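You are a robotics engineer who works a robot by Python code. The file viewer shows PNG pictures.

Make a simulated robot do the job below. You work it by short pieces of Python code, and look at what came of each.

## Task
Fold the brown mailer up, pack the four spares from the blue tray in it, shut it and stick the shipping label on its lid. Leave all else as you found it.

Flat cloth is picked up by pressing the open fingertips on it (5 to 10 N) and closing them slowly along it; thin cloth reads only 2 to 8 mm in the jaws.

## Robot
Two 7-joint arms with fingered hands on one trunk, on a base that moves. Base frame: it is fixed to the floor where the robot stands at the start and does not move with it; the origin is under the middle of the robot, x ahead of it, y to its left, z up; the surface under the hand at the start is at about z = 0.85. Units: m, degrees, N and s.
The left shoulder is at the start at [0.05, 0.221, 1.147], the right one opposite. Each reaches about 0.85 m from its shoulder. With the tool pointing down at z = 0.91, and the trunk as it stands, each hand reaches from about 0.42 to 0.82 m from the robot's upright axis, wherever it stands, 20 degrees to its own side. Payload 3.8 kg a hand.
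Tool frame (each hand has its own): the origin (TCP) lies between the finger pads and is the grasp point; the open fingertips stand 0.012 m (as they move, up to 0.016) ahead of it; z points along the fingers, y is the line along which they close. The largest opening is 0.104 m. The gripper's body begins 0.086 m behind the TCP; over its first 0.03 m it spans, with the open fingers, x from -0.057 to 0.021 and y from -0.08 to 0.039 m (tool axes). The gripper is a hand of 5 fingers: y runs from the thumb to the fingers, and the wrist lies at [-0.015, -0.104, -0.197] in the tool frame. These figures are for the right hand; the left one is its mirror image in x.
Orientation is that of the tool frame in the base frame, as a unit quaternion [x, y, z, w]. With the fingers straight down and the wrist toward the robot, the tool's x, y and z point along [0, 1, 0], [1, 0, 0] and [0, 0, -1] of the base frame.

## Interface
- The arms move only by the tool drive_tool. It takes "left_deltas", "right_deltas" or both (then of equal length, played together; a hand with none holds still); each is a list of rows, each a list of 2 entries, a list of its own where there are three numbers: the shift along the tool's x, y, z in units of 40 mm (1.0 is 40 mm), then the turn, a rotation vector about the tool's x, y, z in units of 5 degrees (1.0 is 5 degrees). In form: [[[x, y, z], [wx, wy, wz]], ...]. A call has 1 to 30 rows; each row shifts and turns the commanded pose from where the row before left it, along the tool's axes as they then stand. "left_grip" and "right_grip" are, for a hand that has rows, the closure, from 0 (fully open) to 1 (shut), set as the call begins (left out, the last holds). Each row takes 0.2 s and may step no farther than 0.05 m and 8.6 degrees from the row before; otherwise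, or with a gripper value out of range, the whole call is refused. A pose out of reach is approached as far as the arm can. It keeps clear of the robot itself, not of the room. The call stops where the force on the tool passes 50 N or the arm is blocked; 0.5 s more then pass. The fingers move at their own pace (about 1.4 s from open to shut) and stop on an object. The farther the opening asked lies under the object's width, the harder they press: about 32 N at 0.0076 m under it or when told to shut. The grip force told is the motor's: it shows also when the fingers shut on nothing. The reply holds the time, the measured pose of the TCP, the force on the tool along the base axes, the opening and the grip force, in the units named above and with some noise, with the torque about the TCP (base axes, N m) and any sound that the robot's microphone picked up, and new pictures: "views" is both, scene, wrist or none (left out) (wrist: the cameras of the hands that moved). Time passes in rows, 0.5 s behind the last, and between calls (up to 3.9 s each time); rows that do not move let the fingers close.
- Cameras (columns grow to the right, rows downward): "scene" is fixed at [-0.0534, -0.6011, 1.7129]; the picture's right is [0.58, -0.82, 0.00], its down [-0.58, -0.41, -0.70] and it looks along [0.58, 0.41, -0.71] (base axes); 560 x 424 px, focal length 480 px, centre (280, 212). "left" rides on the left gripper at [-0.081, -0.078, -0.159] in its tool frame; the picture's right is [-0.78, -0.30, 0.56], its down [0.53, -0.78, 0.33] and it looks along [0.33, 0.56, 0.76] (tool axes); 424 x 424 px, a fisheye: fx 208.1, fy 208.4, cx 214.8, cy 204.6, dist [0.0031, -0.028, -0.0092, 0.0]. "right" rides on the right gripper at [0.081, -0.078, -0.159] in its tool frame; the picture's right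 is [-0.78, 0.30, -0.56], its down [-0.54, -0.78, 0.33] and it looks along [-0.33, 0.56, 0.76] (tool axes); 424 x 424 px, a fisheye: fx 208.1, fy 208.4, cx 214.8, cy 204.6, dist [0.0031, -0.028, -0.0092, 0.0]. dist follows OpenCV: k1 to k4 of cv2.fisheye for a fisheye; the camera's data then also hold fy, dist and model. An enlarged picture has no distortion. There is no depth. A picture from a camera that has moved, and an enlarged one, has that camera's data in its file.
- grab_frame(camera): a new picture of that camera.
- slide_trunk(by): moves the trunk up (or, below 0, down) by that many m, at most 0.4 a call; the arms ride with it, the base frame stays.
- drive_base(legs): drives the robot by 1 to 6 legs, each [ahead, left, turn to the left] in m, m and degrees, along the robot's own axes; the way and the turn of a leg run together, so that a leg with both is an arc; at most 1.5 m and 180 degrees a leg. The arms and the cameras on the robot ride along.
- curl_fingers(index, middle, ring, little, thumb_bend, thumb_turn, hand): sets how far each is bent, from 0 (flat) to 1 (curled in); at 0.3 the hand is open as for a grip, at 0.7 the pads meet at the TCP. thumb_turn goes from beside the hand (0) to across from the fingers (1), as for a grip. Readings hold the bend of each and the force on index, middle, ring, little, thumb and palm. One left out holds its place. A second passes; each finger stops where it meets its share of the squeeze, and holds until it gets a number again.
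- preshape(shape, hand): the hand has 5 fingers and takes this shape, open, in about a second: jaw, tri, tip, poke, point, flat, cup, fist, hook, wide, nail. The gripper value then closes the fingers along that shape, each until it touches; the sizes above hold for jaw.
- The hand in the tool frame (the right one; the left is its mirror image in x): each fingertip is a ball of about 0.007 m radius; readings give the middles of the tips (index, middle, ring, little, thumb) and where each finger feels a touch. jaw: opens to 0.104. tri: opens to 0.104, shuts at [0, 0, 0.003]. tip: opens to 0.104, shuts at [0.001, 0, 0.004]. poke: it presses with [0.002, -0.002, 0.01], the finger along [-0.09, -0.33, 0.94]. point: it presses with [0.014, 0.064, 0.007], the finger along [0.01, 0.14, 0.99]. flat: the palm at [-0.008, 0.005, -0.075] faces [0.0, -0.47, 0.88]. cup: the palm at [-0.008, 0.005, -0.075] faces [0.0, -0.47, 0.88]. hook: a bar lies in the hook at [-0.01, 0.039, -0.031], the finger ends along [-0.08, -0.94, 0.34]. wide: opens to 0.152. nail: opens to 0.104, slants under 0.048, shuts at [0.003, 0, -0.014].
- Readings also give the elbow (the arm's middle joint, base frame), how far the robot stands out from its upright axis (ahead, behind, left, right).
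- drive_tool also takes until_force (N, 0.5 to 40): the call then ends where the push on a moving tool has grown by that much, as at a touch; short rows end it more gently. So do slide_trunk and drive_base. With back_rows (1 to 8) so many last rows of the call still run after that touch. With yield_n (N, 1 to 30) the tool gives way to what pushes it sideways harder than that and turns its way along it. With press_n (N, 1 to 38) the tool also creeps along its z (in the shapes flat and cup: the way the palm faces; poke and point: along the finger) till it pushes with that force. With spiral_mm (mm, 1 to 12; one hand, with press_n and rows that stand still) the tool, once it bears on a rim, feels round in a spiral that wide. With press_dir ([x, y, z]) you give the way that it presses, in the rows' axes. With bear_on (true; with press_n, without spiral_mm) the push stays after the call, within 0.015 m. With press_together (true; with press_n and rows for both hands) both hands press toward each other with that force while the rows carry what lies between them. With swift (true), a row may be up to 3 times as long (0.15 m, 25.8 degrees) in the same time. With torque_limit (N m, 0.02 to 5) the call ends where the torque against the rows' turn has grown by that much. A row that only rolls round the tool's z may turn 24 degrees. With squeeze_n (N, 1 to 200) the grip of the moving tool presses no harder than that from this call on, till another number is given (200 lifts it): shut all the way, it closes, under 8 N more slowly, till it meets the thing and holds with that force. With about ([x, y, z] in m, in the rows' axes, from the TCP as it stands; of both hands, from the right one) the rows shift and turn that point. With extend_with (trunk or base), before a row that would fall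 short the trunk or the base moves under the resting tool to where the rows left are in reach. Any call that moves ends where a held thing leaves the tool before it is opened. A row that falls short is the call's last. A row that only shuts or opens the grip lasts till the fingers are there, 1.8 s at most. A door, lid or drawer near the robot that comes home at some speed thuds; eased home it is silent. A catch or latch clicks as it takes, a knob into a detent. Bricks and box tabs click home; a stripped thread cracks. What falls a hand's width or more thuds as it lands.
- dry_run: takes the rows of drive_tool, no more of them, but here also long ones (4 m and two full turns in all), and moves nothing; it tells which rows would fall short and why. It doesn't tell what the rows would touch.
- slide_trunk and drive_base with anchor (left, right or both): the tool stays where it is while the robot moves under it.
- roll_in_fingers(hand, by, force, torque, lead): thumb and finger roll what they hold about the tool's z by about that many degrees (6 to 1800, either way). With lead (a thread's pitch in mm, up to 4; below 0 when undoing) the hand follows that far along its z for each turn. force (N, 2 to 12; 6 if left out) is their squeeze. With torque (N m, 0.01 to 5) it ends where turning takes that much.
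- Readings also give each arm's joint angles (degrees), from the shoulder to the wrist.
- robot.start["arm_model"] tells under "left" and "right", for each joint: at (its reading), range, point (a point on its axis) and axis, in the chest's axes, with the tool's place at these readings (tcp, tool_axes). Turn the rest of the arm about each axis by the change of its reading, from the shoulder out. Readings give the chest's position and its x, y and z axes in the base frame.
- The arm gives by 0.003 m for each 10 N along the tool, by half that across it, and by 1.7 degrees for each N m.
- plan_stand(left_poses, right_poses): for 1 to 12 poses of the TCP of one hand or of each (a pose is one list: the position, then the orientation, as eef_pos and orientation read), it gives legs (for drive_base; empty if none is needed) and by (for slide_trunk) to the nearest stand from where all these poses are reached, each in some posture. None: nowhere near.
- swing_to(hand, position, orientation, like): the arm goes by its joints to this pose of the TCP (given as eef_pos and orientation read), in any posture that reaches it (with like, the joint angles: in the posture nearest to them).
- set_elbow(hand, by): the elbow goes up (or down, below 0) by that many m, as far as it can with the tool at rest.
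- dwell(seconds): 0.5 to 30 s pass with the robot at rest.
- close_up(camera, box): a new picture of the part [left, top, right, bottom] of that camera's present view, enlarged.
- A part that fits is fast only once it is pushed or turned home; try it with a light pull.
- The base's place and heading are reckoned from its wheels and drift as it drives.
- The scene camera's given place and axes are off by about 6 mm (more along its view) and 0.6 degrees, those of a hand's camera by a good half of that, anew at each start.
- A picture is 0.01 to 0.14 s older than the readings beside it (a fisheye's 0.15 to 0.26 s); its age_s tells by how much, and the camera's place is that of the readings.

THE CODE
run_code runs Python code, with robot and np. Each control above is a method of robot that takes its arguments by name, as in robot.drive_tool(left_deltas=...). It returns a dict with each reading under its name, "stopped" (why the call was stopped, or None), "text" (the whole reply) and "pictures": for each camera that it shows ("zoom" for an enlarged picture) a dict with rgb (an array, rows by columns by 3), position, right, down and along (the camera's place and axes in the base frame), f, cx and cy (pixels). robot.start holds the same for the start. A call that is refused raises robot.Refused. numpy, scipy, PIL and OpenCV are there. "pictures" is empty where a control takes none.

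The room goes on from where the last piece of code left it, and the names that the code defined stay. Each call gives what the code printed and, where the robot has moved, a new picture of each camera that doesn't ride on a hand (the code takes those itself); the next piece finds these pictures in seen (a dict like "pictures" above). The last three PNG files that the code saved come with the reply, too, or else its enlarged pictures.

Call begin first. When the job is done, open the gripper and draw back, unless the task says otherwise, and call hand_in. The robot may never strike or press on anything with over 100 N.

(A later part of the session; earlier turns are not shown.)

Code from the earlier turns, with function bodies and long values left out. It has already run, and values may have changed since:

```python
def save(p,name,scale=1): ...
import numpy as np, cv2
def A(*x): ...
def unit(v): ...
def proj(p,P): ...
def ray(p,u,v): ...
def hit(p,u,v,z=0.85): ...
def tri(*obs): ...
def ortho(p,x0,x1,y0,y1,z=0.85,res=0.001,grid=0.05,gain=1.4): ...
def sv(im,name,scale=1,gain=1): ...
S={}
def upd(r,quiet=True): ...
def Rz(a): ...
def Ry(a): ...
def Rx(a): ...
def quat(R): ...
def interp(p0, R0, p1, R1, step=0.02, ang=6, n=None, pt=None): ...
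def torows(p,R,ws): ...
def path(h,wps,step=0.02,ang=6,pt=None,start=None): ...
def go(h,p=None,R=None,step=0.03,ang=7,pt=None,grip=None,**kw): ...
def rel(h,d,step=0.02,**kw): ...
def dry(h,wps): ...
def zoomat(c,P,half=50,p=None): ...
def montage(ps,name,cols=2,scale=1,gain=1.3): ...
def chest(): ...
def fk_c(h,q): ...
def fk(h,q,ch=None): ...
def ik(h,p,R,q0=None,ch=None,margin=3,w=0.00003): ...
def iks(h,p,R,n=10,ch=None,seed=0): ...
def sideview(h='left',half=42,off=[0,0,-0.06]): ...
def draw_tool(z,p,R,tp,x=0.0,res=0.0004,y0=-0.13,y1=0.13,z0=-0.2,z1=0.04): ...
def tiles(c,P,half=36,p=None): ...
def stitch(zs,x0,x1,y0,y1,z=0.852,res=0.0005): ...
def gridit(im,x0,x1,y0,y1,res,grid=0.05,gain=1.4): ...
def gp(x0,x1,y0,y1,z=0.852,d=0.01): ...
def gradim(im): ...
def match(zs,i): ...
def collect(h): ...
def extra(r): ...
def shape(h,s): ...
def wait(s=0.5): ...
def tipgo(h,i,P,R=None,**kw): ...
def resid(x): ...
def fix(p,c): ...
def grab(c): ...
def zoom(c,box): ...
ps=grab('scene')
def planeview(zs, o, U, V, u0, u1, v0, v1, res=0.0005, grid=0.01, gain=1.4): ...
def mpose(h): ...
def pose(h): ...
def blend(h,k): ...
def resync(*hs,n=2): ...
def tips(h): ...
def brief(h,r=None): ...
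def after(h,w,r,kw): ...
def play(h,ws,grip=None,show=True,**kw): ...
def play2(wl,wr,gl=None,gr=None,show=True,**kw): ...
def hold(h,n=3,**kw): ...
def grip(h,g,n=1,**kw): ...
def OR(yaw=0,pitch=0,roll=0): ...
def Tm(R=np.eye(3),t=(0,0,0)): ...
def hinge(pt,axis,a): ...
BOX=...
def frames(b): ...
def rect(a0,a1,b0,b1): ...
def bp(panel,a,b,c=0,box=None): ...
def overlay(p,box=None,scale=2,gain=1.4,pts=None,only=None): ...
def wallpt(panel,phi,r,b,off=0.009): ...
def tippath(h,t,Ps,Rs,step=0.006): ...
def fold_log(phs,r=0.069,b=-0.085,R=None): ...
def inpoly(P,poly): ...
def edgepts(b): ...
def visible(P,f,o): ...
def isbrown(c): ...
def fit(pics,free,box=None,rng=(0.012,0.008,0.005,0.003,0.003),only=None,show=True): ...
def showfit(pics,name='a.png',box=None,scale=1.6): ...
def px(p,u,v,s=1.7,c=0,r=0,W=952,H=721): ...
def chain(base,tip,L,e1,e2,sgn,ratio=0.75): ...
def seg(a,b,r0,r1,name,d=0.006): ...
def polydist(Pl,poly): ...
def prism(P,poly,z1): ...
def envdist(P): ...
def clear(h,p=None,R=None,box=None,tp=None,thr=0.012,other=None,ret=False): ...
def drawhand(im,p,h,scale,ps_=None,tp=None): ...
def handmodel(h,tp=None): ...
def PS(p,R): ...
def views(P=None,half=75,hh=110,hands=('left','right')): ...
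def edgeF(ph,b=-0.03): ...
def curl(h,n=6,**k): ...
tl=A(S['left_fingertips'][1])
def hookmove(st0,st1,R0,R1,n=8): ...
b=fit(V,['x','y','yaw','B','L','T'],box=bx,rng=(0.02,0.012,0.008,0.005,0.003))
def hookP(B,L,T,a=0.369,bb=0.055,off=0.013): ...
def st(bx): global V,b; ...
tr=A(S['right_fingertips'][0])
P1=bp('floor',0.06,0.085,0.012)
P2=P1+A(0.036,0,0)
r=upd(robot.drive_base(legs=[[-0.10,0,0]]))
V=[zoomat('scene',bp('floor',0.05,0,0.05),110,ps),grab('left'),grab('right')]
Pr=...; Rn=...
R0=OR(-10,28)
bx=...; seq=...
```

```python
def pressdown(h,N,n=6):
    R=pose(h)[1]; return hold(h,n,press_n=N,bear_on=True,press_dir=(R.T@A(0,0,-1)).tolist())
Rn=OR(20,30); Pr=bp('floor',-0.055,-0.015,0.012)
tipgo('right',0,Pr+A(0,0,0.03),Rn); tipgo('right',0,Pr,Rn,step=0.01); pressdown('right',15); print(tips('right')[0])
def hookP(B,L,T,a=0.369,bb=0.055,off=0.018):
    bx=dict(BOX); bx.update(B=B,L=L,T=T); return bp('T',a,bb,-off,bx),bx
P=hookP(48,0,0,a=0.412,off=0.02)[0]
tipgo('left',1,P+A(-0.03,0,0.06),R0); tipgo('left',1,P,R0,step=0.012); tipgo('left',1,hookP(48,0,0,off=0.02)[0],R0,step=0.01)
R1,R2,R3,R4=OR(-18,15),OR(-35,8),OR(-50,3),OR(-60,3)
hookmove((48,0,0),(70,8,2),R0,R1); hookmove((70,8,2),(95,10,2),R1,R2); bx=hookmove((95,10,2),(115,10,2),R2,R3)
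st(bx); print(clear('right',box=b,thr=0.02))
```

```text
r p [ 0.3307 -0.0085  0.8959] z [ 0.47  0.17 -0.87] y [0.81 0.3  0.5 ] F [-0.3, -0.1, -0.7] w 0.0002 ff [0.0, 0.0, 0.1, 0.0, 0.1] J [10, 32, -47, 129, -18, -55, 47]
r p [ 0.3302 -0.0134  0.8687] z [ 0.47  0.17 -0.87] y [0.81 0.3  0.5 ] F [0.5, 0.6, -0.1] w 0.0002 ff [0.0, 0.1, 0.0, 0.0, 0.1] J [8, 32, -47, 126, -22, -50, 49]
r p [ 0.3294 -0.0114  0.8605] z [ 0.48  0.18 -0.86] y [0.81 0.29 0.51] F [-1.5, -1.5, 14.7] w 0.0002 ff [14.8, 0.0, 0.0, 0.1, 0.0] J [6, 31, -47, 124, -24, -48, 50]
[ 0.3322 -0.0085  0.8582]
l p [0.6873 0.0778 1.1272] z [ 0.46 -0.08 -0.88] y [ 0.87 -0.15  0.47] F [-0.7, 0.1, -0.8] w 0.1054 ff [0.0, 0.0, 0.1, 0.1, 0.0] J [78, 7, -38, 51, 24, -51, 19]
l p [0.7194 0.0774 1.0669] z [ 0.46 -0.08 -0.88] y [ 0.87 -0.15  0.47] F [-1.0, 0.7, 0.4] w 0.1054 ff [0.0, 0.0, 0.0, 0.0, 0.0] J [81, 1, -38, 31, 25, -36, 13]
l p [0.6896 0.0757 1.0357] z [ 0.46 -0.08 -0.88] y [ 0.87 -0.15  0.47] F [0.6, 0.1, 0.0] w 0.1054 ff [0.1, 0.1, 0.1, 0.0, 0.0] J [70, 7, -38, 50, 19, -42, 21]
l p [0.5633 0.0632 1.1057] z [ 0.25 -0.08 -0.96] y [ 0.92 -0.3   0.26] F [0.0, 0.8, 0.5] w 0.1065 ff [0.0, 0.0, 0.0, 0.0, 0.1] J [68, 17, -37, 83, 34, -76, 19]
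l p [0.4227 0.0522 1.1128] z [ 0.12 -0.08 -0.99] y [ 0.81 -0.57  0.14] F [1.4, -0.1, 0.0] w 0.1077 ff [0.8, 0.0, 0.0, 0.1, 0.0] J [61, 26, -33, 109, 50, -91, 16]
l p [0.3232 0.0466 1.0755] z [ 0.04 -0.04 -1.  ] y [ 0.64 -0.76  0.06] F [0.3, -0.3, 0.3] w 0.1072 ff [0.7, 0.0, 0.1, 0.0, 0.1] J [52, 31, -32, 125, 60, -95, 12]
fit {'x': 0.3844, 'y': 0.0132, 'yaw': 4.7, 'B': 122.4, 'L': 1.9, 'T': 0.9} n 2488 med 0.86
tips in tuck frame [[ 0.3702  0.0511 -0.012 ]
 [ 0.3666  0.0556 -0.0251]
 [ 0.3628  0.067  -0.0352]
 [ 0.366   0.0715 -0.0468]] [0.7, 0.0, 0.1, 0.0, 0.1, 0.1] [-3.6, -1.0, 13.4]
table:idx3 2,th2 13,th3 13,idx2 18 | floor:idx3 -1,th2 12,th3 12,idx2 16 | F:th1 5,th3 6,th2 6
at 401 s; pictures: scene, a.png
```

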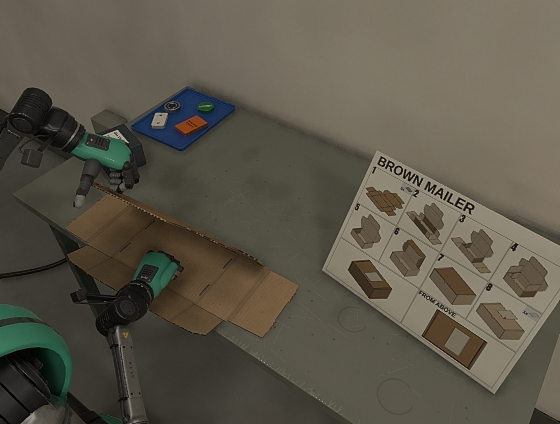

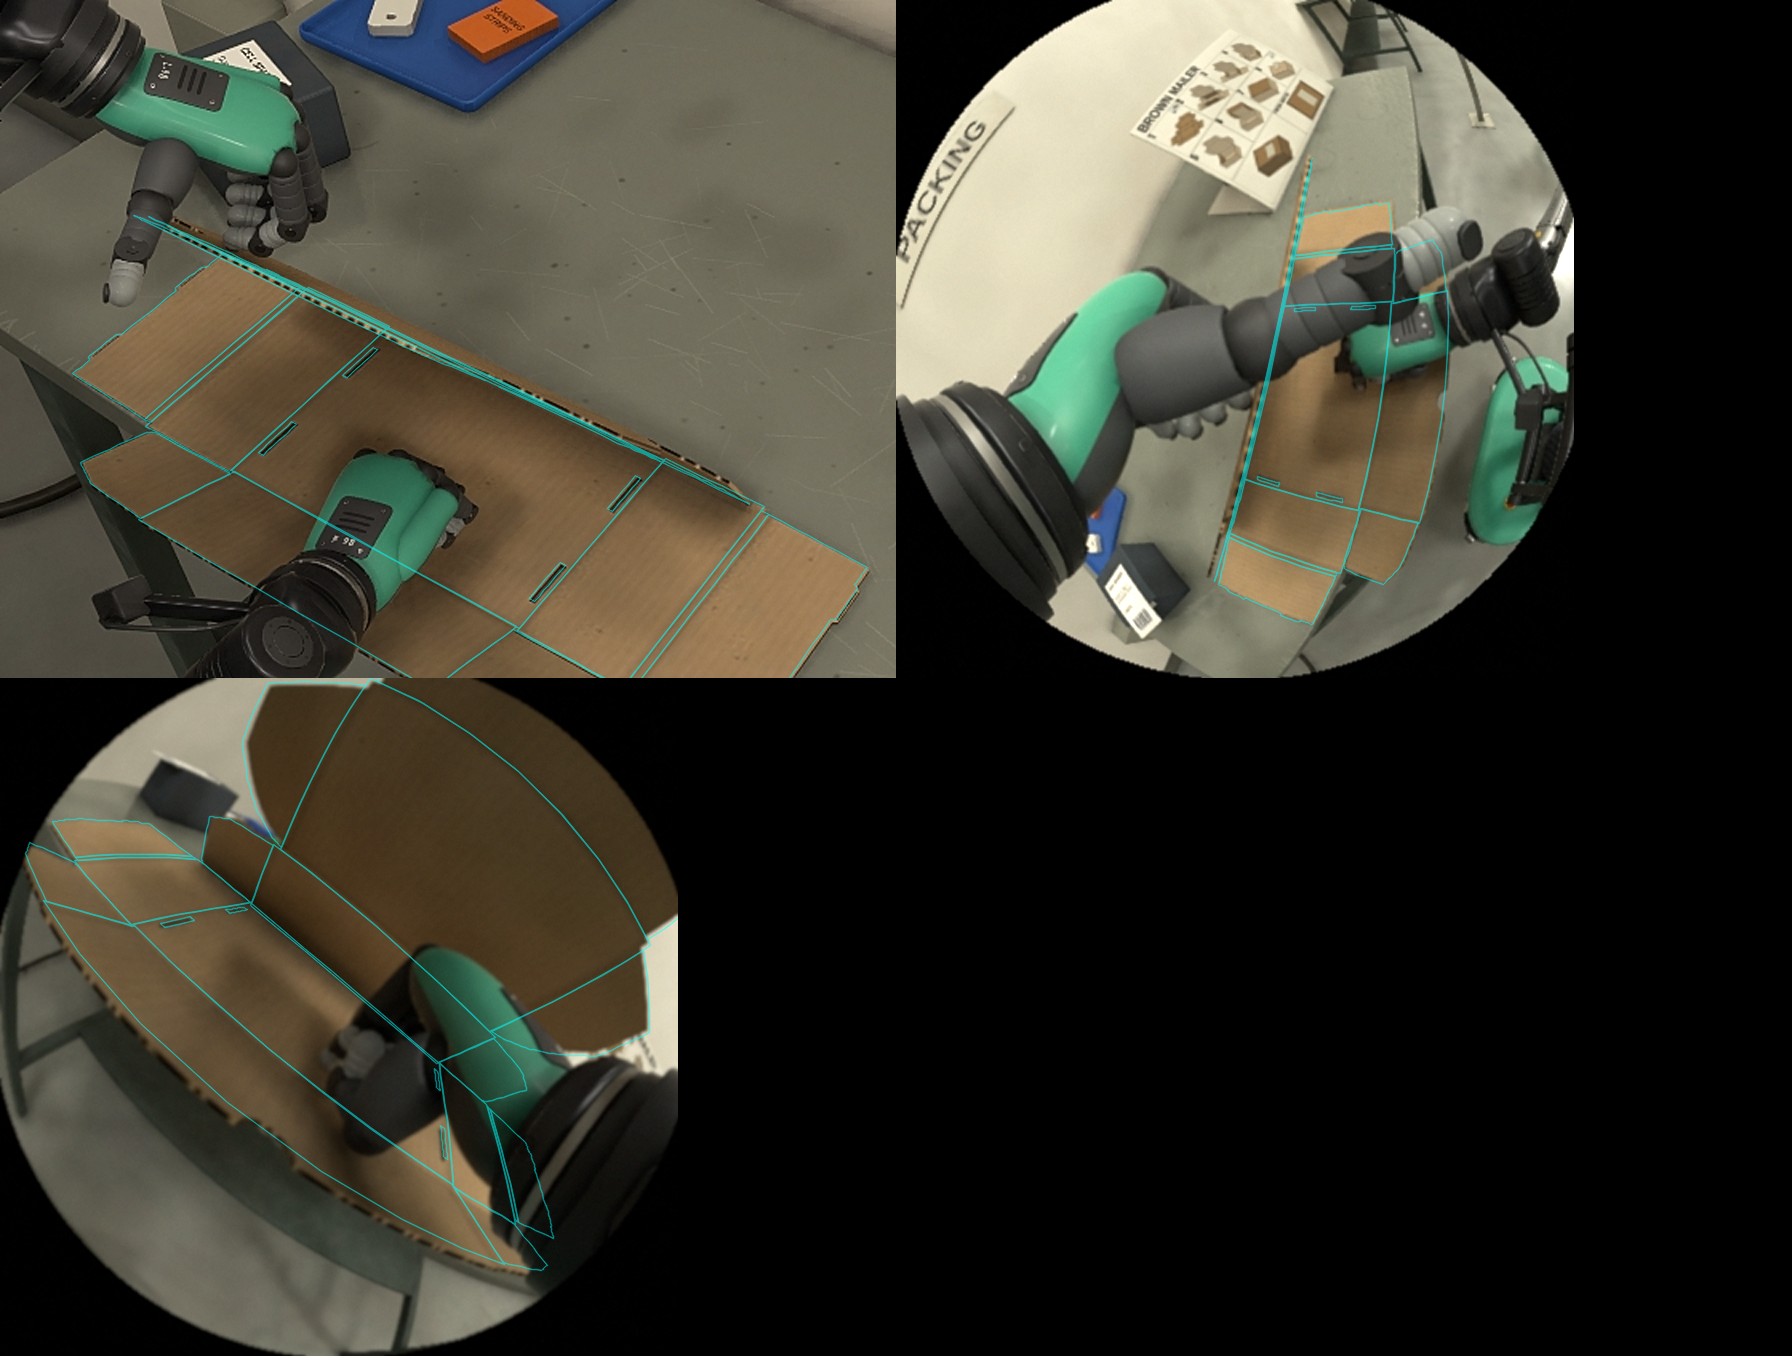

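```python
bx=hookmove((115,10,2),(123,10,2),R3,R4,n=3); bx.update(B=130,L=3); st(bx)
hookmove((123,10,2),(100,5,0),R4,R3,n=6); bx=hookmove((100,5,0),(78,0,0),R3,R2,n=6); bx.update(B=88); st(bx)
```

```text
l p [0.2874 0.0432 1.0554] z [ 0.03 -0.04 -1.  ] y [ 0.5  -0.86  0.05] F [0.8, -0.6, 0.5] w 0.1008 ff [0.5, 0.1, 0.0, 0.0, 0.0] J [47, 33, -31, 129, 65, -93, 6]
fit {'x': 0.384, 'y': 0.0111, 'yaw': 4.5, 'B': 122.1, 'L': 18.0, 'T': -19.6} n 1998 med 0.86
tips in tuck frame [[ 0.3893  0.0573 -0.0138]
 [ 0.3765  0.0566 -0.0248]
 [ 0.3727  0.066  -0.0367]
 [ 0.3766  0.0691 -0.0487]] [0.5, 0.1, 0.0, 0.0, 0.0, 0.0] [-3.3, -2.2, 14.1]
l p [0.4115 0.0512 1.1083] z [ 0.03 -0.04 -1.  ] y [ 0.64 -0.77  0.05] F [0.3, 0.2, 0.0] w 0.1056 ff [0.3, 0.1, 0.0, 0.0, 0.0] J [64, 25, -33, 103, 62, -94, 2]
l p [0.5466 0.0625 1.1034] z [ 0.11 -0.08 -0.99] y [ 0.81 -0.57  0.14] F [-0.5, 0.6, -1.2] w 0.1055 ff [0.1, 0.0, 0.0, 0.0, 0.0] J [72, 17, -36, 76, 50, -80, 0]
fit {'x': 0.3847, 'y': 0.0118, 'yaw': 4.4, 'B': 91.3, 'L': -2.1, 'T': 3.6} n 2330 med 1.04
tips in tuck frame [[ 0.3527  0.0464 -0.0692]
 [ 0.3545  0.056  -0.0802]
 [ 0.3565  0.0698 -0.0873]
 [ 0.3655  0.0767 -0.0935]] [0.1, 0.0, 0.0, 0.0, 0.0, 0.1] [-2.2, -2.1, 14.1]
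at 408 s; pictures: scene, a.png
```

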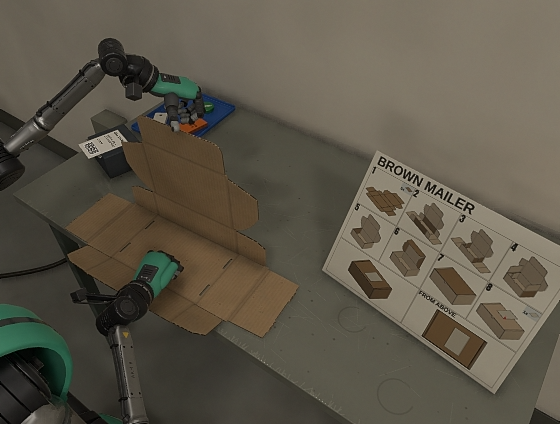

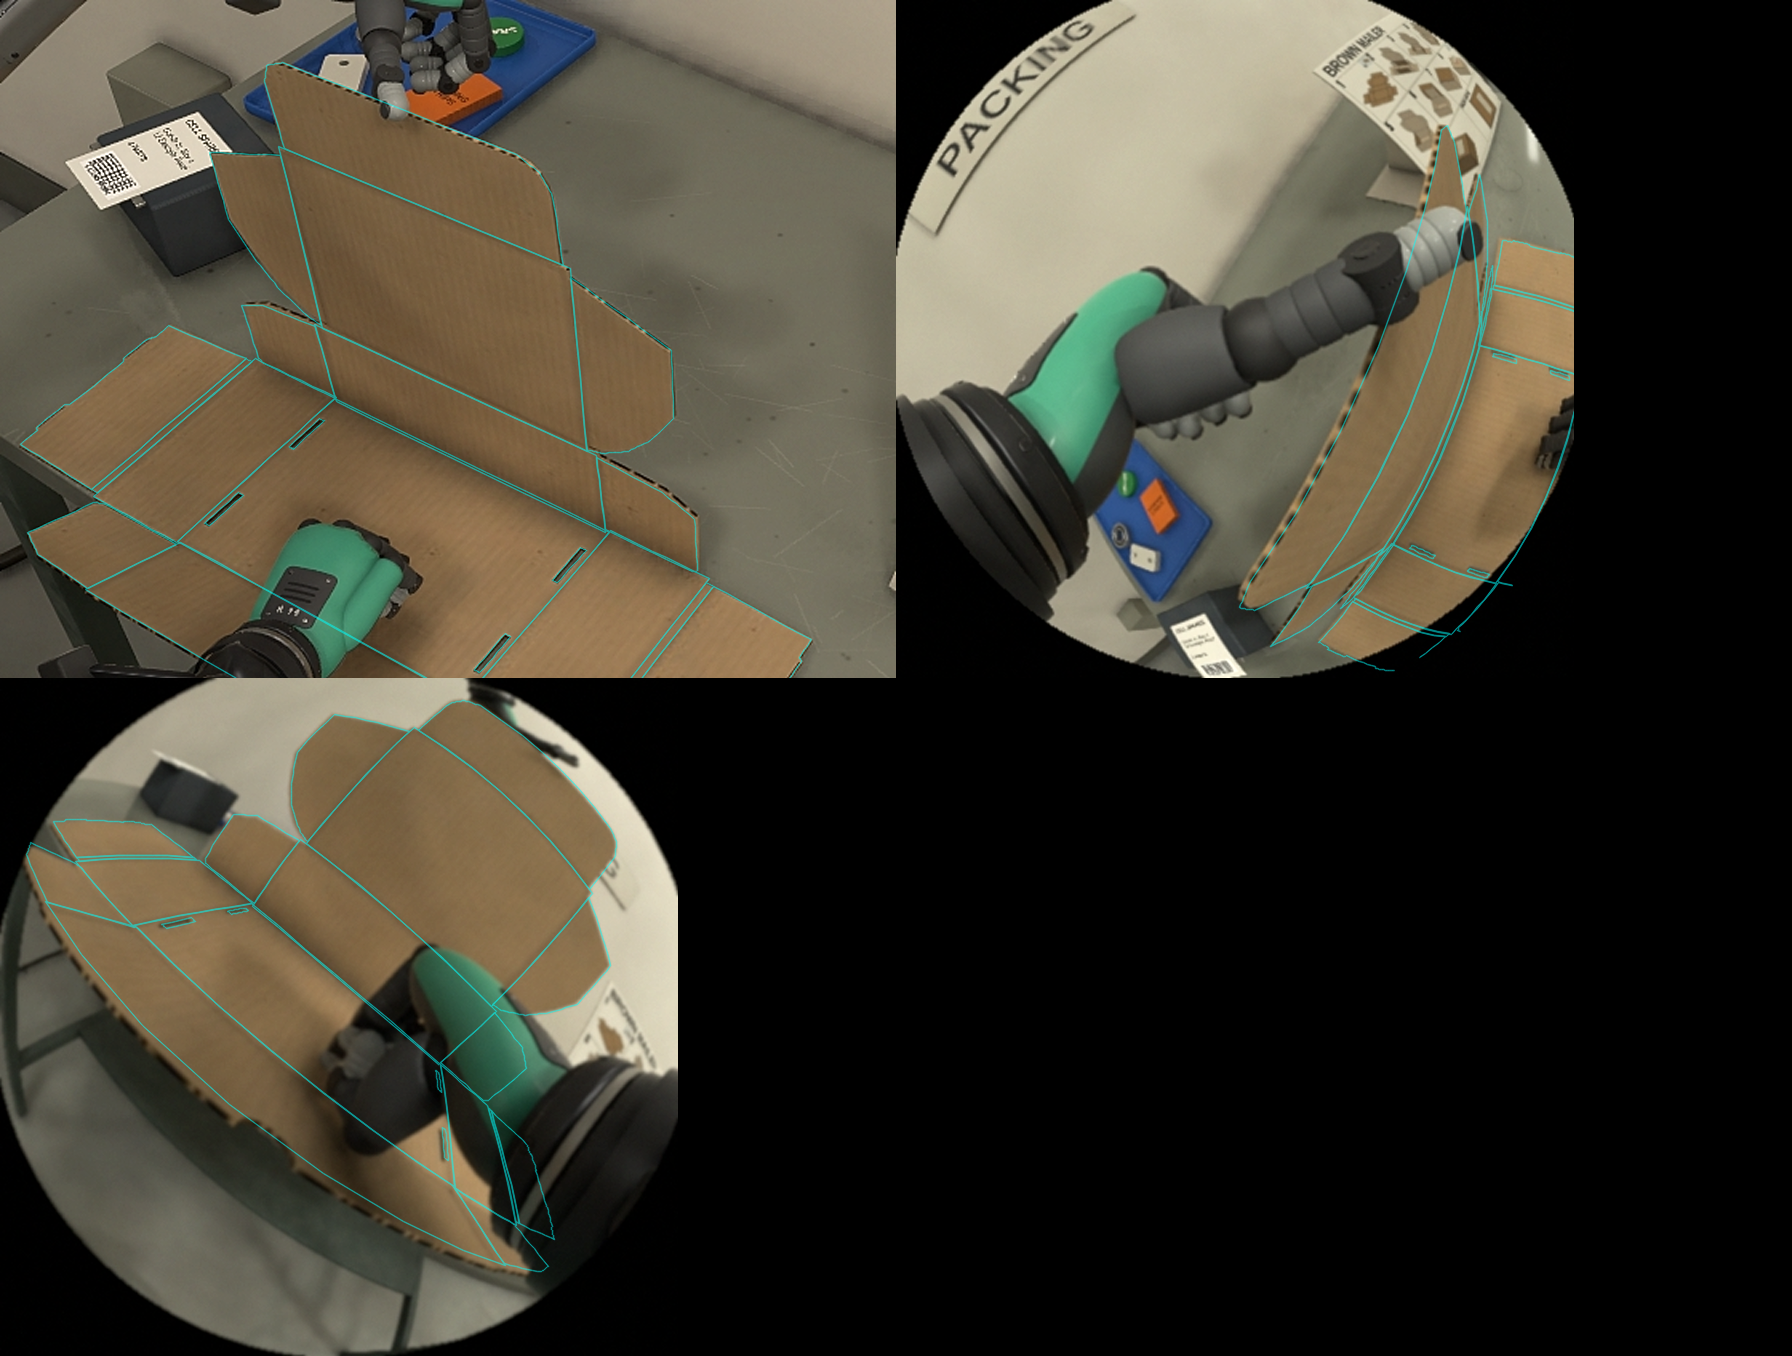

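```python
BOX.update(b); BOX.update(B=90,L=0,T=1)
rel('left',[0,0.05,0.09],show=False); go('left',[0.36,0.25,1.15],OR(-50,0))
def release(h,d=0.03):
    play(h,path(h,[(pose(h)[0]+A(0,0,0.012),None)],step=0.004),show=False); resync(h); rel(h,[0,0,d],show=False)
release('right',0.07); go('right',[0.27,-0.15,1.0],OR(35,15))
shape('left','jaw'); grip('left',0.55)
shape('right','nail'); grip('right',0.55); curl('right',index=0,middle=0,ring=0,little=0); print(S['right_fingertips'])
th=A(S['right_fingertips'][4]); Rr=OR(30,22)
Rl=OR(-65,0); pl_=bp('floor',0.022,0.062,0.012)
for F in (20,90,130):
    bx=dict(BOX); bx['F']=F; P=wallpt('F',F,0.068,-0.085)
    print(F,'L',clear('left',pl_,Rl,box=bx),'\n   R',clear('right',P-Rr@th,Rr,box=bx,other=(pl_,Rl)))
print(dry('left',[(pl_,Rl)])); print(dry('right',[(wallpt('F',F,0.068,-0.085)-Rr@th,Rr) for F in (0,45,90,130)]))
```

```text
l p [0.3608 0.2496 1.1519] z [ 0.01  0.   -1.  ] y [ 0.65 -0.76  0.  ] F [0.3, -0.4, 0.4] w 0.1056 ff [0.1, 0.1, 0.0, 0.0, 0.1] J [59, 53, -16, 108, 86, -100, -10]
  !! off by [ 0.0018 -0.0013 -0.0107] 1.1
  >> right hand out of reach, approached as far as the arm can: row 3 (row 3: joint 4 at its end (1 is at the shoulder); short by 0.009 m and 1.0 degrees)
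r p [ 0.3066 -0.0749  0.9604] z [ 0.36  0.17 -0.92] y [0.82 0.42 0.4 ] F [0.3, 0.9, 0.8] w 0.0002 ff [0.1, 0.1, 0.0, 0.0, 0.1] J [13, 50, -34, 144, 13, -60, 38]
l p [0.3613 0.2485 1.1514] z [ 0.    0.01 -1.  ] y [ 0.65 -0.76 -0.  ] F [0.7, -0.2, -0.2] w 0.047 ff [0.0, 0.0, 0.1, 0.0, 0.0] J [58, 53, -16, 108, 86, -100, -10]
r p [ 0.3069 -0.0749  0.9602] z [ 0.36  0.17 -0.92] y [0.82 0.42 0.4 ] F [-1.2, -0.3, -0.7] w 0.0461 ff [0.0, 0.0, 0.0, 0.0, 0.0] J [13, 50, -34, 144, 13, -60, 38]
[[0.012, 0.0966, -0.0238], [-0.0107, 0.1059, -0.0197], [-0.0329, 0.0982, -0.0241], [-0.0527, 0.0764, -0.0366], [0.0009, -0.0303, -0.0143]]
20 L table:th3 3,mid3 3,idx3 4,ring3 8 | floor:th3 1,mid3 1,idx3 1,ring3 5 | B:lit3 -4,lit2 -4,lit1 -4,ring1 7 | L:lit1 -1,palm 2,lit2 7,ring1 11 
   R F:th3 -1,th2 7
90 L table:th3 3,mid3 3,idx3 4,ring3 8 | floor:th3 1,mid3 1,idx3 1,ring3 5 | B:lit3 -4,lit2 -4,lit1 -4,ring1 7 | L:lit1 -1,palm 2,lit2 7,ring1 11 
   R F:th3 0
130 L table:th3 3,mid3 3,idx3 4,ring3 8 | floor:th3 1,mid3 1,idx3 1,ring3 5 | B:lit3 -4,lit2 -4,lit1 -4,ring1 7 | L:lit1 -1,palm 2,lit2 7,ring1 11 
   R F:th3 0 | L:ring3 -3,mid3 -2,lit3 11
every row is in reach
left fingertips at the last pose, as now bent (base frame): [[0.409, 0.045, 0.861], [0.424, 0.052, 0.861], [0.439, 0.058, 0.865], [0.454, 0.063, 0.877], [0.388, 0.104, 0.862]]
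every row is in reach
right fingertips at the last pose, as now bent (base frame): [[0.439, -0.009, 0.966], [0.46, -0.023, 0.965], [0.463, -0.047, 0.966], [0.451, -0.077, 0.97], [0.346, -0.075, 0.909]]
at 428 s; pictures: scene
```

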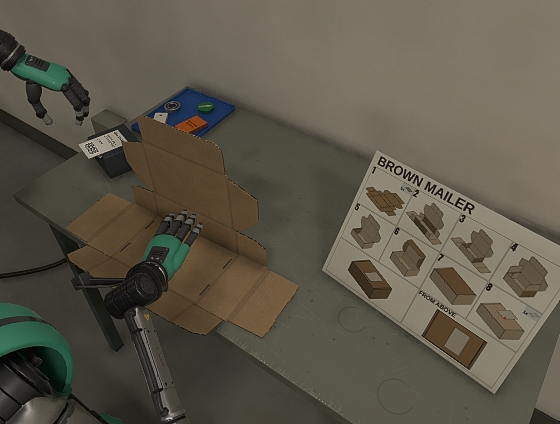

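```python
r=upd(robot.slide_trunk(by=0.13,anchor='both')); extra(r); resync()
Rr=OR(48,22)
for Rl,pl_ in [(OR(-78,0),bp('floor',0.008,0.068,0.012)),(Ry(-8)@OR(-78,0),bp('floor',0.018,0.068,0.012))]:
  for F in (130,):
    bx=dict(BOX); bx['F']=F; P=wallpt('F',F,0.068,-0.10)
    print(F,'L',clear('left',pl_,Rl,box=bx,thr=0.02),'\n   R',clear('right',P-Rr@th,Rr,box=bx,other=(pl_,Rl),thr=0.02))
print(dry('left',[(pl_,Rl)])); print(dry('right',[(wallpt('F',F,0.068,-0.1)-Rr@th,Rr) for F in (0,45,90,130)]))
```

```text
130 L table:th3 3,mid3 3,idx3 4,ring3 8 | floor:th3 1,mid3 1,idx3 1,ring3 5 | F:th1 14,th2 16 | B:lit2 16,lit1 16,lit3 16 | L:palm 16,lit1 17 | SL:th3 19 | DL:wrist 4 
   R F:th3 0,th2 15 | L:ring3 8,lit3 13,mid3 17 | FR:th3 15,th2 18 | other:idx3 39
130 L table:th3 2,idx3 4,mid3 6,ring3 12 | floor:th3 0,idx3 1,mid3 3,ring3 10 | F:th1 16,th2 19 | B:lit3 9,lit2 11,lit1 14 | L:lit1 15,lit2 16,palm 18 | SL:th3 19 
   R F:th3 0,th2 15 | L:ring3 8,lit3 13,mid3 17 | FR:th3 15,th2 18 | other:idx3 39
every row is in reach
left fingertips at the last pose, as now bent (base frame): [[0.397, 0.049, 0.862], [0.413, 0.053, 0.864], [0.428, 0.055, 0.87], [0.442, 0.056, 0.884], [0.39, 0.111, 0.862]]
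every row is in reach
right fingertips at the last pose, as now bent (base frame): [[0.417, 0.001, 0.966], [0.441, -0.006, 0.965], [0.451, -0.028, 0.966], [0.449, -0.06, 0.97], [0.348, -0.091, 0.909]]
at 432 s; pictures: scene
```

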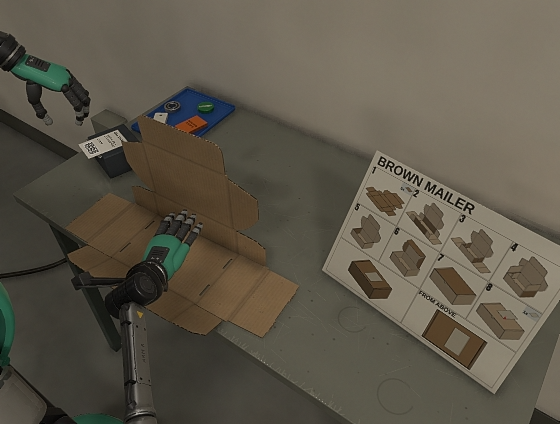

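```python
def pathcheck(h,ws,box=None,tp=None,other=True,every=1):
    o='left' if h=='right' else 'right'; best={}
    for k,(p,R) in enumerate(ws):
        if k%every and k!=len(ws)-1: continue
        D,nm=clear(h,p,R,box=box,tp=tp,other=pose(o) if other else None,ret=True)
        for n,d in D.items():
            i=d.argmin()
            if n not in best or d[i]<best[n][0]: best[n]=(d[i],nm[i],k)
    return best
def sgo(h,wps,allow=(),marg=0.003,step=0.025,ang=7,pt=None,box=None,**kw):
    ws=path(h,wps,step,ang,pt); best=pathcheck(h,ws,box)
    bad={n:(round(v[0]*1000),v[1],'%d/%d'%(v[2],len(ws))) for n,v in best.items() if n not in allow and v[0]<(0.015 if n in('card','disp','other','tray') else marg)}
    if bad: raise RuntimeError('path not clear '+h+str(bad))
    return play(h,ws,**kw)
def TP(h,i,P,R): return (A(P)-R@A(S[h+'_fingertips'][i]),R)
Rl=Ry(-5)@OR(-78,0); pl_=bp('floor',0.014,0.068,0.017)
sgo('right',[TP('right',4,wallpt('F',20,0.068,-0.1)+A(-0.04,-0.02,0.08),Rr)])
sgo('left',[(pl_+A(-0.03,0.02,0.16),Rl),(pl_+A(0,0,0.04),Rl),(pl_,Rl)])
pressdown('left',18)
V=views(half=100); BOX.update(fit(V,['x','y','yaw','F','B','L'])); F0=BOX['F']
P=wallpt('F',F0-8,0.069,-0.1)
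sgo('right',[TP('right',4,P+A(-0.035,-0.01,0.05),Rr),TP('right',4,P+A(-0.035,-0.01,0),Rr),TP('right',4,P,Rr)],step=0.012,marg=0.0)
fold_log([F0-8,45,70,95,112,127],r=0.069,b=-0.1)
BOX['F']=122
V=views(half=100); BOX.update(fit(V,['x','y','yaw','F','B','L'])); showfit(V)
```

```text
r p [ 0.2255 -0.0951  0.9474] z [ 0.25  0.29 -0.92] y [0.62 0.68 0.38] F [-0.4, -0.3, -0.8] w 0.1125 ff [0.1, 0.1, 0.1, 0.0, 0.0] J [3, 66, -49, 128, 14, -17, 31]
l p [0.3914 0.0816 0.8706] z [ 0.08 -0.01 -1.  ] y [ 0.2  -0.98  0.02] F [0.1, -0.3, -0.4] w 0.047 ff [0.0, 0.0, 0.0, 0.0, 0.1] J [31, 24, -42, 74, 68, -60, -61]
l p [0.3922 0.0807 0.8657] z [ 0.09  0.01 -1.  ] y [ 0.21 -0.98  0.01] F [-0.7, 0.7, 19.4] w 0.0471 ff [0.7, 0.0, 0.0, 0.1, 18.1] J [32, 24, -42, 73, 67, -60, -61]
fit {'x': 0.3836, 'y': 0.0117, 'yaw': 4.3, 'F': 20.3, 'B': 89.0, 'L': 0.9} n 2313 med 1.0
r p [ 0.2642 -0.0742  0.8566] z [ 0.25  0.28 -0.93] y [0.63 0.68 0.37] F [-1.0, -0.3, 0.5] w 0.1127 ff [0.0, 0.0, 0.1, 0.0, 1.6] J [12, 52, -60, 106, 14, -10, 25]
45 F [0.7, -0.4, -2.2] ff [0.1, 0.0, 0.0, 0.0, 1.7, 0.0] touch [-0.0018, -0.0274, -0.0167] L [-1.3, 1.1, 18.1]
70 F [-1.1, -1.0, -2.4] ff [0.0, 0.1, 0.0, 0.1, 2.8, 0.0] touch [-0.0027, -0.0275, -0.0158] L [0.5, 1.0, 18.1]
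95 F [-2.5, -1.7, -1.4] ff [0.0, 0.0, 0.1, 0.0, 3.0, 0.0] touch [-0.0018, -0.0276, -0.0105] L [1.3, 0.1, 15.7]
112 F [-2.5, -0.6, 0.8] ff [0.0, 0.0, 0.0, 0.1, 3.4, 0.0] touch [-0.001, -0.0273, -0.0061] L [5.0, -0.6, 17.0]
127 F [-3.0, -0.3, -0.9] ff [0.0, 0.0, 0.0, 0.0, 3.2, 0.0] touch [-0.001, -0.0268, -0.0059] L [5.3, 1.0, 18.3]
fit {'x': 0.3839, 'y': 0.0111, 'yaw': 6.7, 'F': 116.6, 'B': 90.3, 'L': -0.4} n 873 med 1.23
at 451 s; pictures: scene, a.png
```

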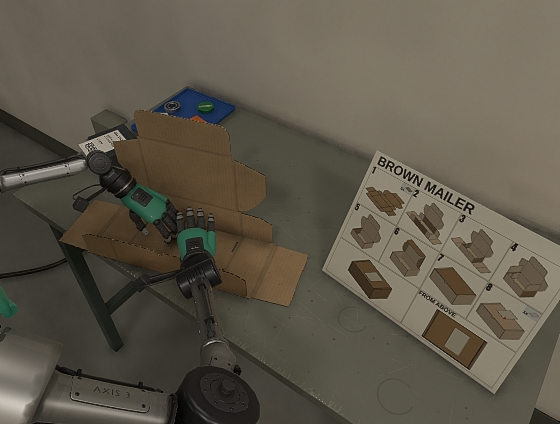

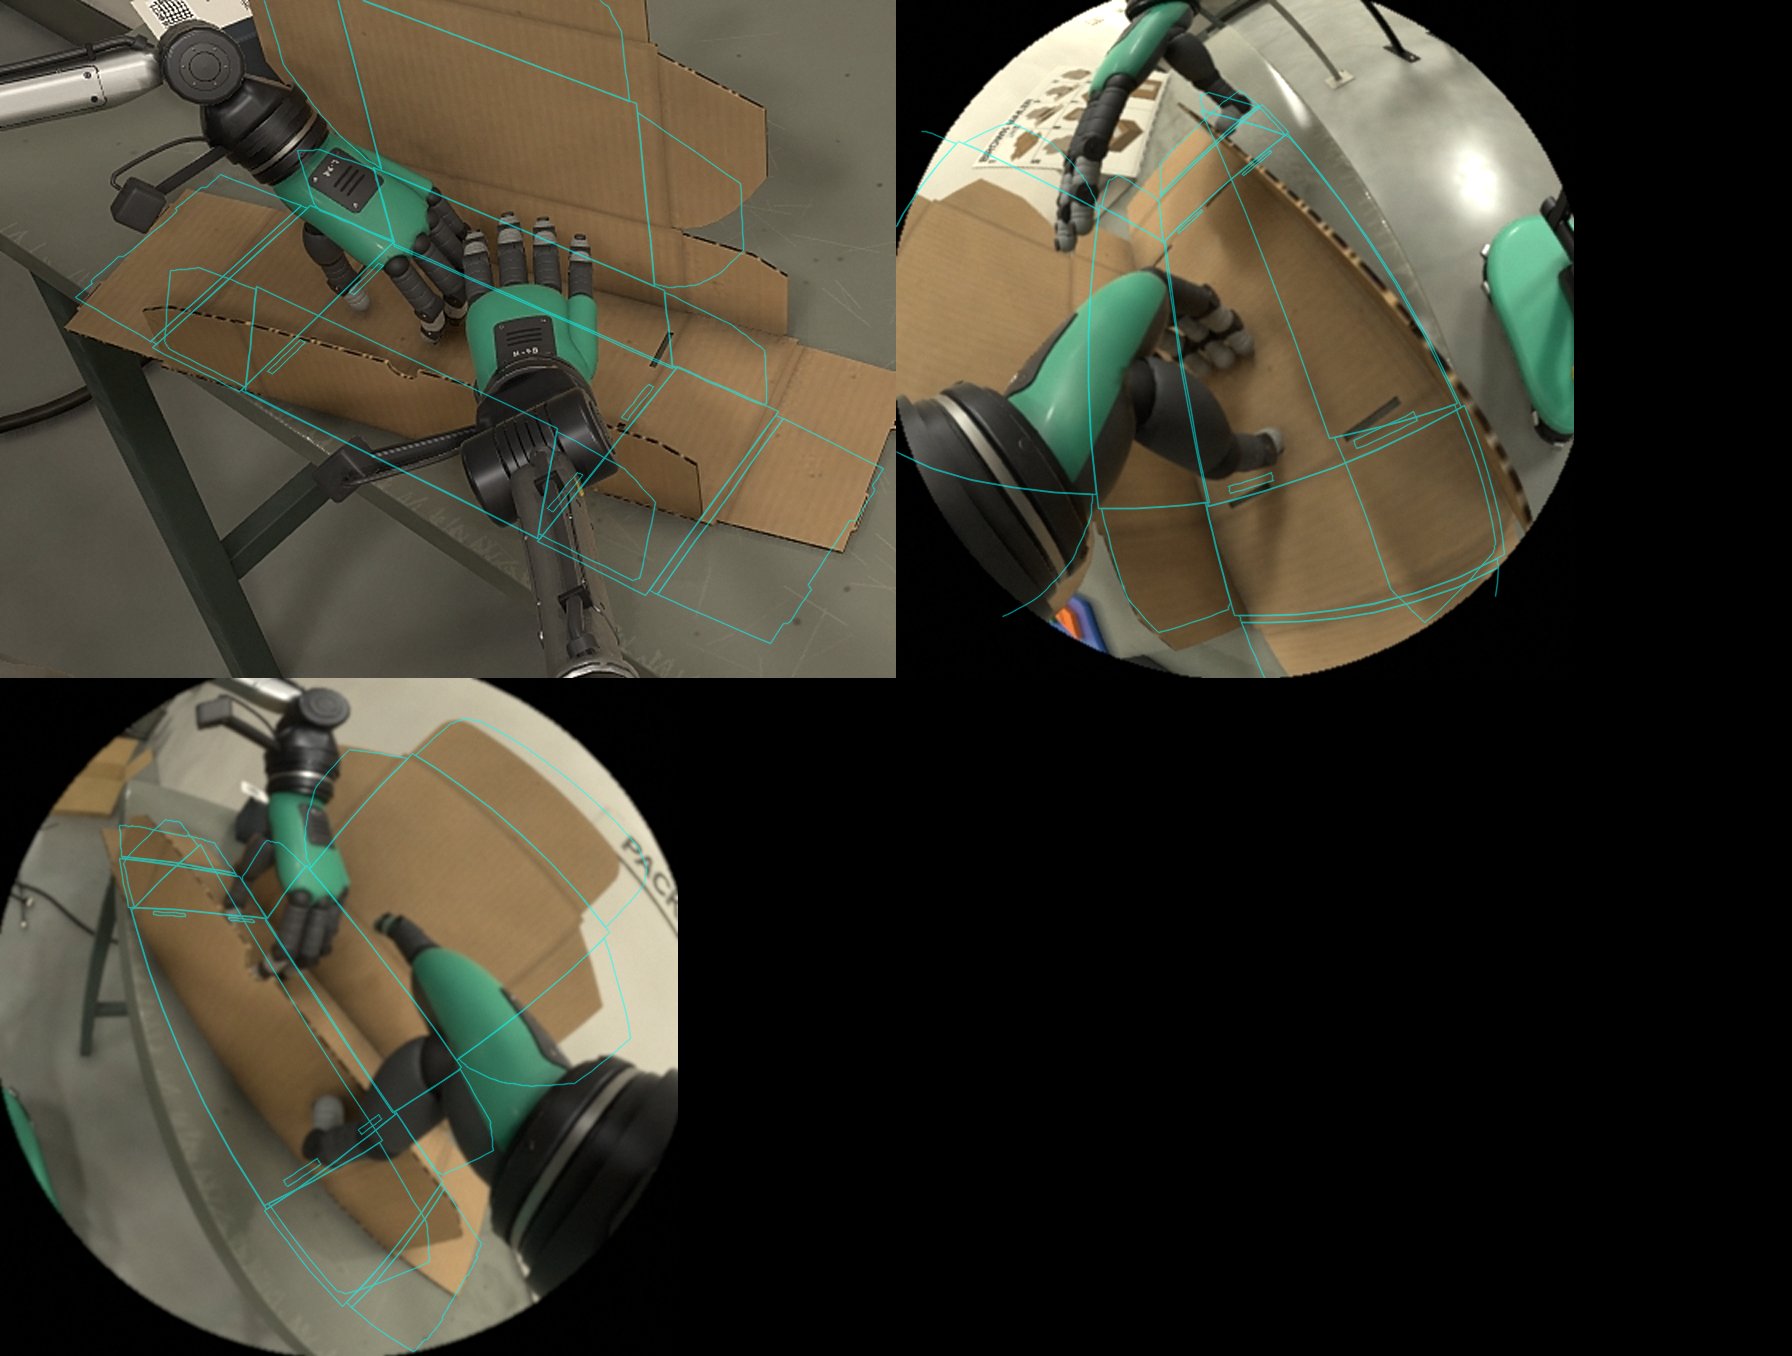

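```python
def score(pics,b):
    P,T,f=edgepts(b); tot=0
    for p in pics:
        im=cv2.GaussianBlur(p['rgb'].astype(np.float32),(0,0),0.8); o=A(p['position']); H,W=im.shape[:2]; uv=proj(p,P); t=proj(p,P+T*0.001)-uv
        k=np.where(visible(P,f,o)&(uv[:,0]>4)&(uv[:,0]<W-5)&(uv[:,1]>4)&(uv[:,1]<H-5))[0]
        if not len(k): continue
        t=t[k]/(np.linalg.norm(t[k],axis=1)[:,None]+1e-9); nr=np.stack([-t[:,1],t[:,0]],1); ppm=p['f']/np.linalg.norm(P[k]-o,axis=1)
        d=np.maximum(1.5,0.002*ppm)[:,None]*nr
        def samp(Q): Q=Q.astype(np.float32)[None]; return cv2.remap(im,Q[...,0],Q[...,1],cv2.INTER_LINEAR)[0]
        c0,c1,c2=samp(uv[k]),samp(uv[k]-d),samp(uv[k]+d); lg=lambda c:np.log(c+15)
        g=np.maximum(np.linalg.norm(lg(c1)-lg(c2),axis=1),np.linalg.norm(lg(c0)-(lg(c1)+lg(c2))/2,axis=1))
        tot+=(np.minimum(g,0.3)*(isbrown(c1)|isbrown(c2))).sum()
    return tot
def mfit(pics,free,starts,box=None,**kw):
    out=[]
    for s in starts:
        b=dict(BOX if box is None else box); b.update(s); b=fit(pics,free,box=b,show=False,rng=(0.02,0.012,0.007,0.004,0.003),**kw); out.append((score(pics,b),b))
    sc,b=max(out,key=lambda o:o[0]); print('mfit',{k:round(b[k],4 if k in 'xyz' else 1) for k in free},[int(o[0]) for o in out]); return b
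def rotabout(P,ang,box=None):
    b=BOX if box is None else box; c=A(P[0],P[1],0)+Rz(ang)@(A(b['x'],b['y'],0)-A(P[0],P[1],0)); return dict(x=c[0],y=c[1],yaw=b['yaw']+ang)
BOX.update(yaw=4.3)
BOX.update(mfit(V,['x','y','yaw','F','B','L'],[dict(rotabout((0.39,0.111),a),F=100) for a in (8,12,16)])); showfit(V)
print(bp('IR',0.074,-0.29),clear('left'),'||',clear('right'))
```

```text
mfit {'x': 0.4071, 'y': 0.0135, 'yaw': 17.1, 'F': 88.8, 'B': 86.6, 'L': 1.8} [447, 447, 448]
[ 0.5633 -0.2418  0.8525] table:th3 5,idx3 5,mid3 6,ring3 12 | floor:th3 2,idx3 3,mid3 3,ring3 9 | DL:wrist 8 || F:th3 1
at 451 s; pictures: a.png
```

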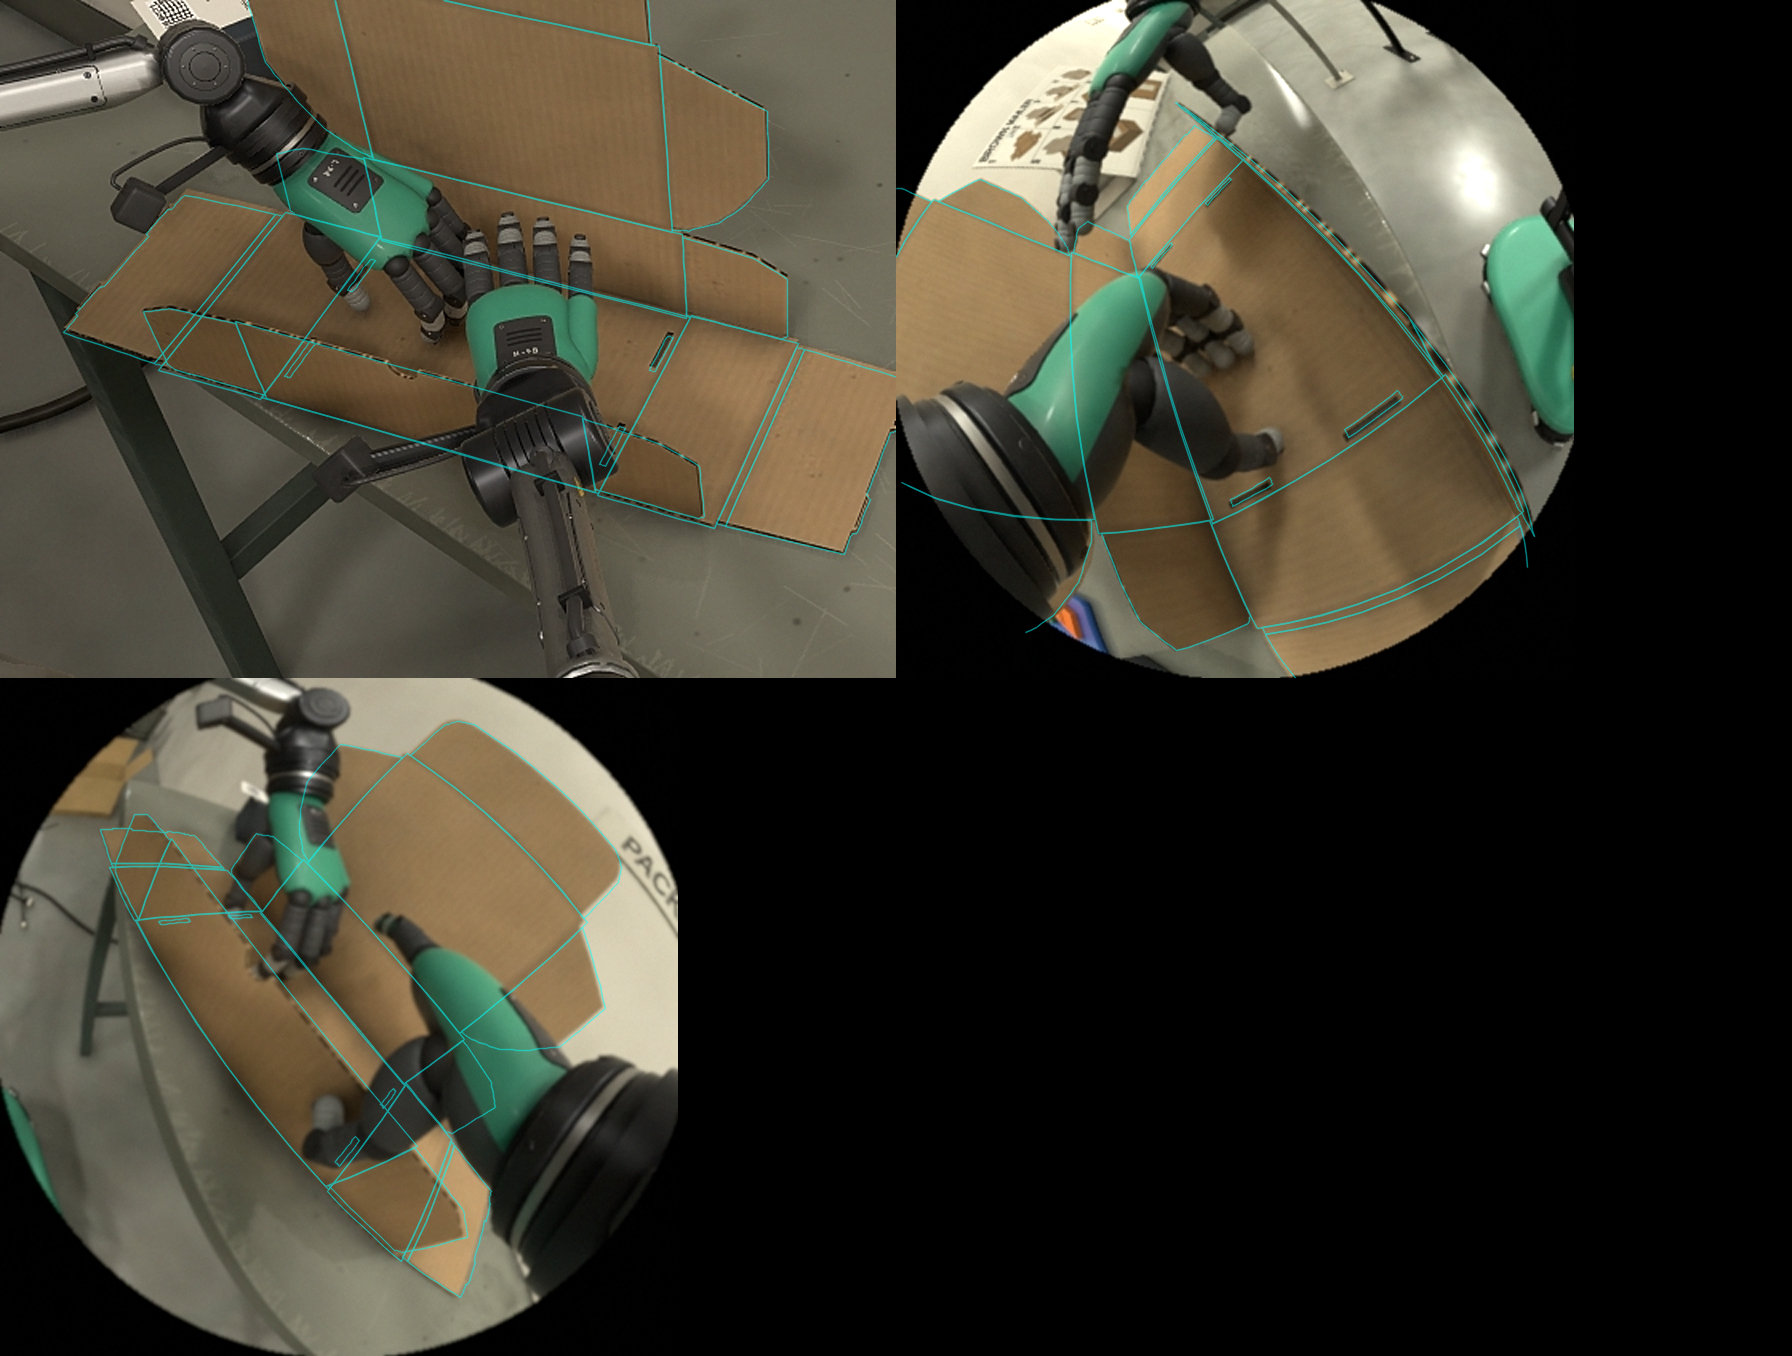

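```python
Rr=pose('right')[1]
play('right',tippath('right',th,[wallpt('F',ph,0.069,-0.1) for ph in (80,65,50,40)],Rr))
rel('right',[-0.04,-0.02,0.0],show=False); rel('right',[0,-0.02,0.07])
release('left',0.01); grip('left',0.25)
shape('right','point'); wait(1); print(S['right_fingertips'])
V=views(half=100); BOX['F']=55; BOX.update(fit(V,['x','y','yaw','F','B','L'],rng=(0.02,0.012,0.007,0.004,0.003)))
def BO(yaw=0,pitch=0,roll=0): return OR(BOX['yaw']+yaw,pitch,roll)
Rl=BO(-82,0); pl_=bp('floor',0.008,0.0,0.013); Rr=BO(25,25); ti=A(S['right_fingertips'][0])
for F in (50,90,130):
    bx=dict(BOX); bx['F']=F; P=wallpt('F',F,0.064,-0.035)
    print(F,'L',clear('left',pl_,Rl,box=bx,thr=0.015),'\n   R',clear('right',P-Rr@ti,Rr,box=bx,other=(pl_,Rl),thr=0.02))
print(dry('left',[(pl_,Rl)])); print(dry('right',[(wallpt('F',F,0.064,-0.035)-Rr@ti,Rr) for F in (45,90,130)]))
```

```text
r p [ 0.3285 -0.0966  0.8875] z [ 0.25  0.28 -0.93] y [0.62 0.69 0.37] F [0.1, 0.2, 0.6] w 0.1129 ff [0.1, 0.0, 0.0, 0.0, 0.1] J [34, 55, -75, 102, 35, -7, 17]
r p [ 0.2877 -0.1359  0.9571] z [ 0.25  0.27 -0.93] y [0.62 0.69 0.37] F [-0.3, 0.6, 0.0] w 0.1129 ff [0.0, 0.0, 0.0, 0.1, 0.0] J [33, 72, -71, 119, 39, -9, 19]
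  !! off by [-0.0012  0.001  -0.0092] 0.8
l p [0.3908 0.0811 0.8798] z [ 0.08 -0.   -1.  ] y [ 0.2  -0.98  0.02] F [-0.7, 0.2, 0.1] w 0.0769 ff [0.0, 0.0, 0.0, 0.0, 0.1] J [32, 25, -42, 76, 67, -61, -60]
[[0.0144, 0.0626, -0.0006], [-0.0103, -0.0078, -0.0569], [-0.0257, -0.0096, -0.0624], [-0.0368, -0.0109, -0.0665], [0.017, 0.0295, -0.0271]]
fit {'x': 0.4101, 'y': 0.0141, 'yaw': 17.2, 'F': 56.2, 'B': 88.9, 'L': -0.2} n 2374 med 0.88
50 L table:th3 5,mid3 5,idx3 5,ring3 8 | floor:th3 2,mid3 2,idx3 3,ring3 5 | L:wrist 9 | DL:wrist 9 
   R F:idx2 -3,idx3 -3,idx1 14
90 L table:th3 5,mid3 5,idx3 5,ring3 8 | floor:th3 2,mid3 2,idx3 3,ring3 5 | L:wrist 9 | DL:wrist 9 
   R F:idx3 0,idx2 7
130 L table:th3 5,mid3 5,idx3 5,ring3 8 | floor:th3 2,mid3 2,idx3 3,ring3 5 | L:wrist 9 | DL:wrist 9 
   R F:idx3 0,idx2 15 | other:idx3 40,idx2 45
every row is in reach
left fingertips at the last pose, as now bent (base frame): [[0.432, -0.028, 0.861], [0.448, -0.02, 0.861], [0.463, -0.014, 0.865], [0.477, -0.008, 0.879], [0.398, 0.059, 0.861]]
every row is in reach
right fingertips at the last pose, as now bent (base frame): [[0.379, -0.032, 0.904], [0.33, -0.108, 0.926], [0.336, -0.123, 0.93], [0.343, -0.133, 0.934], [0.346, -0.057, 0.915]]
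at 463 s; pictures: scene, 596_zoom.png
```

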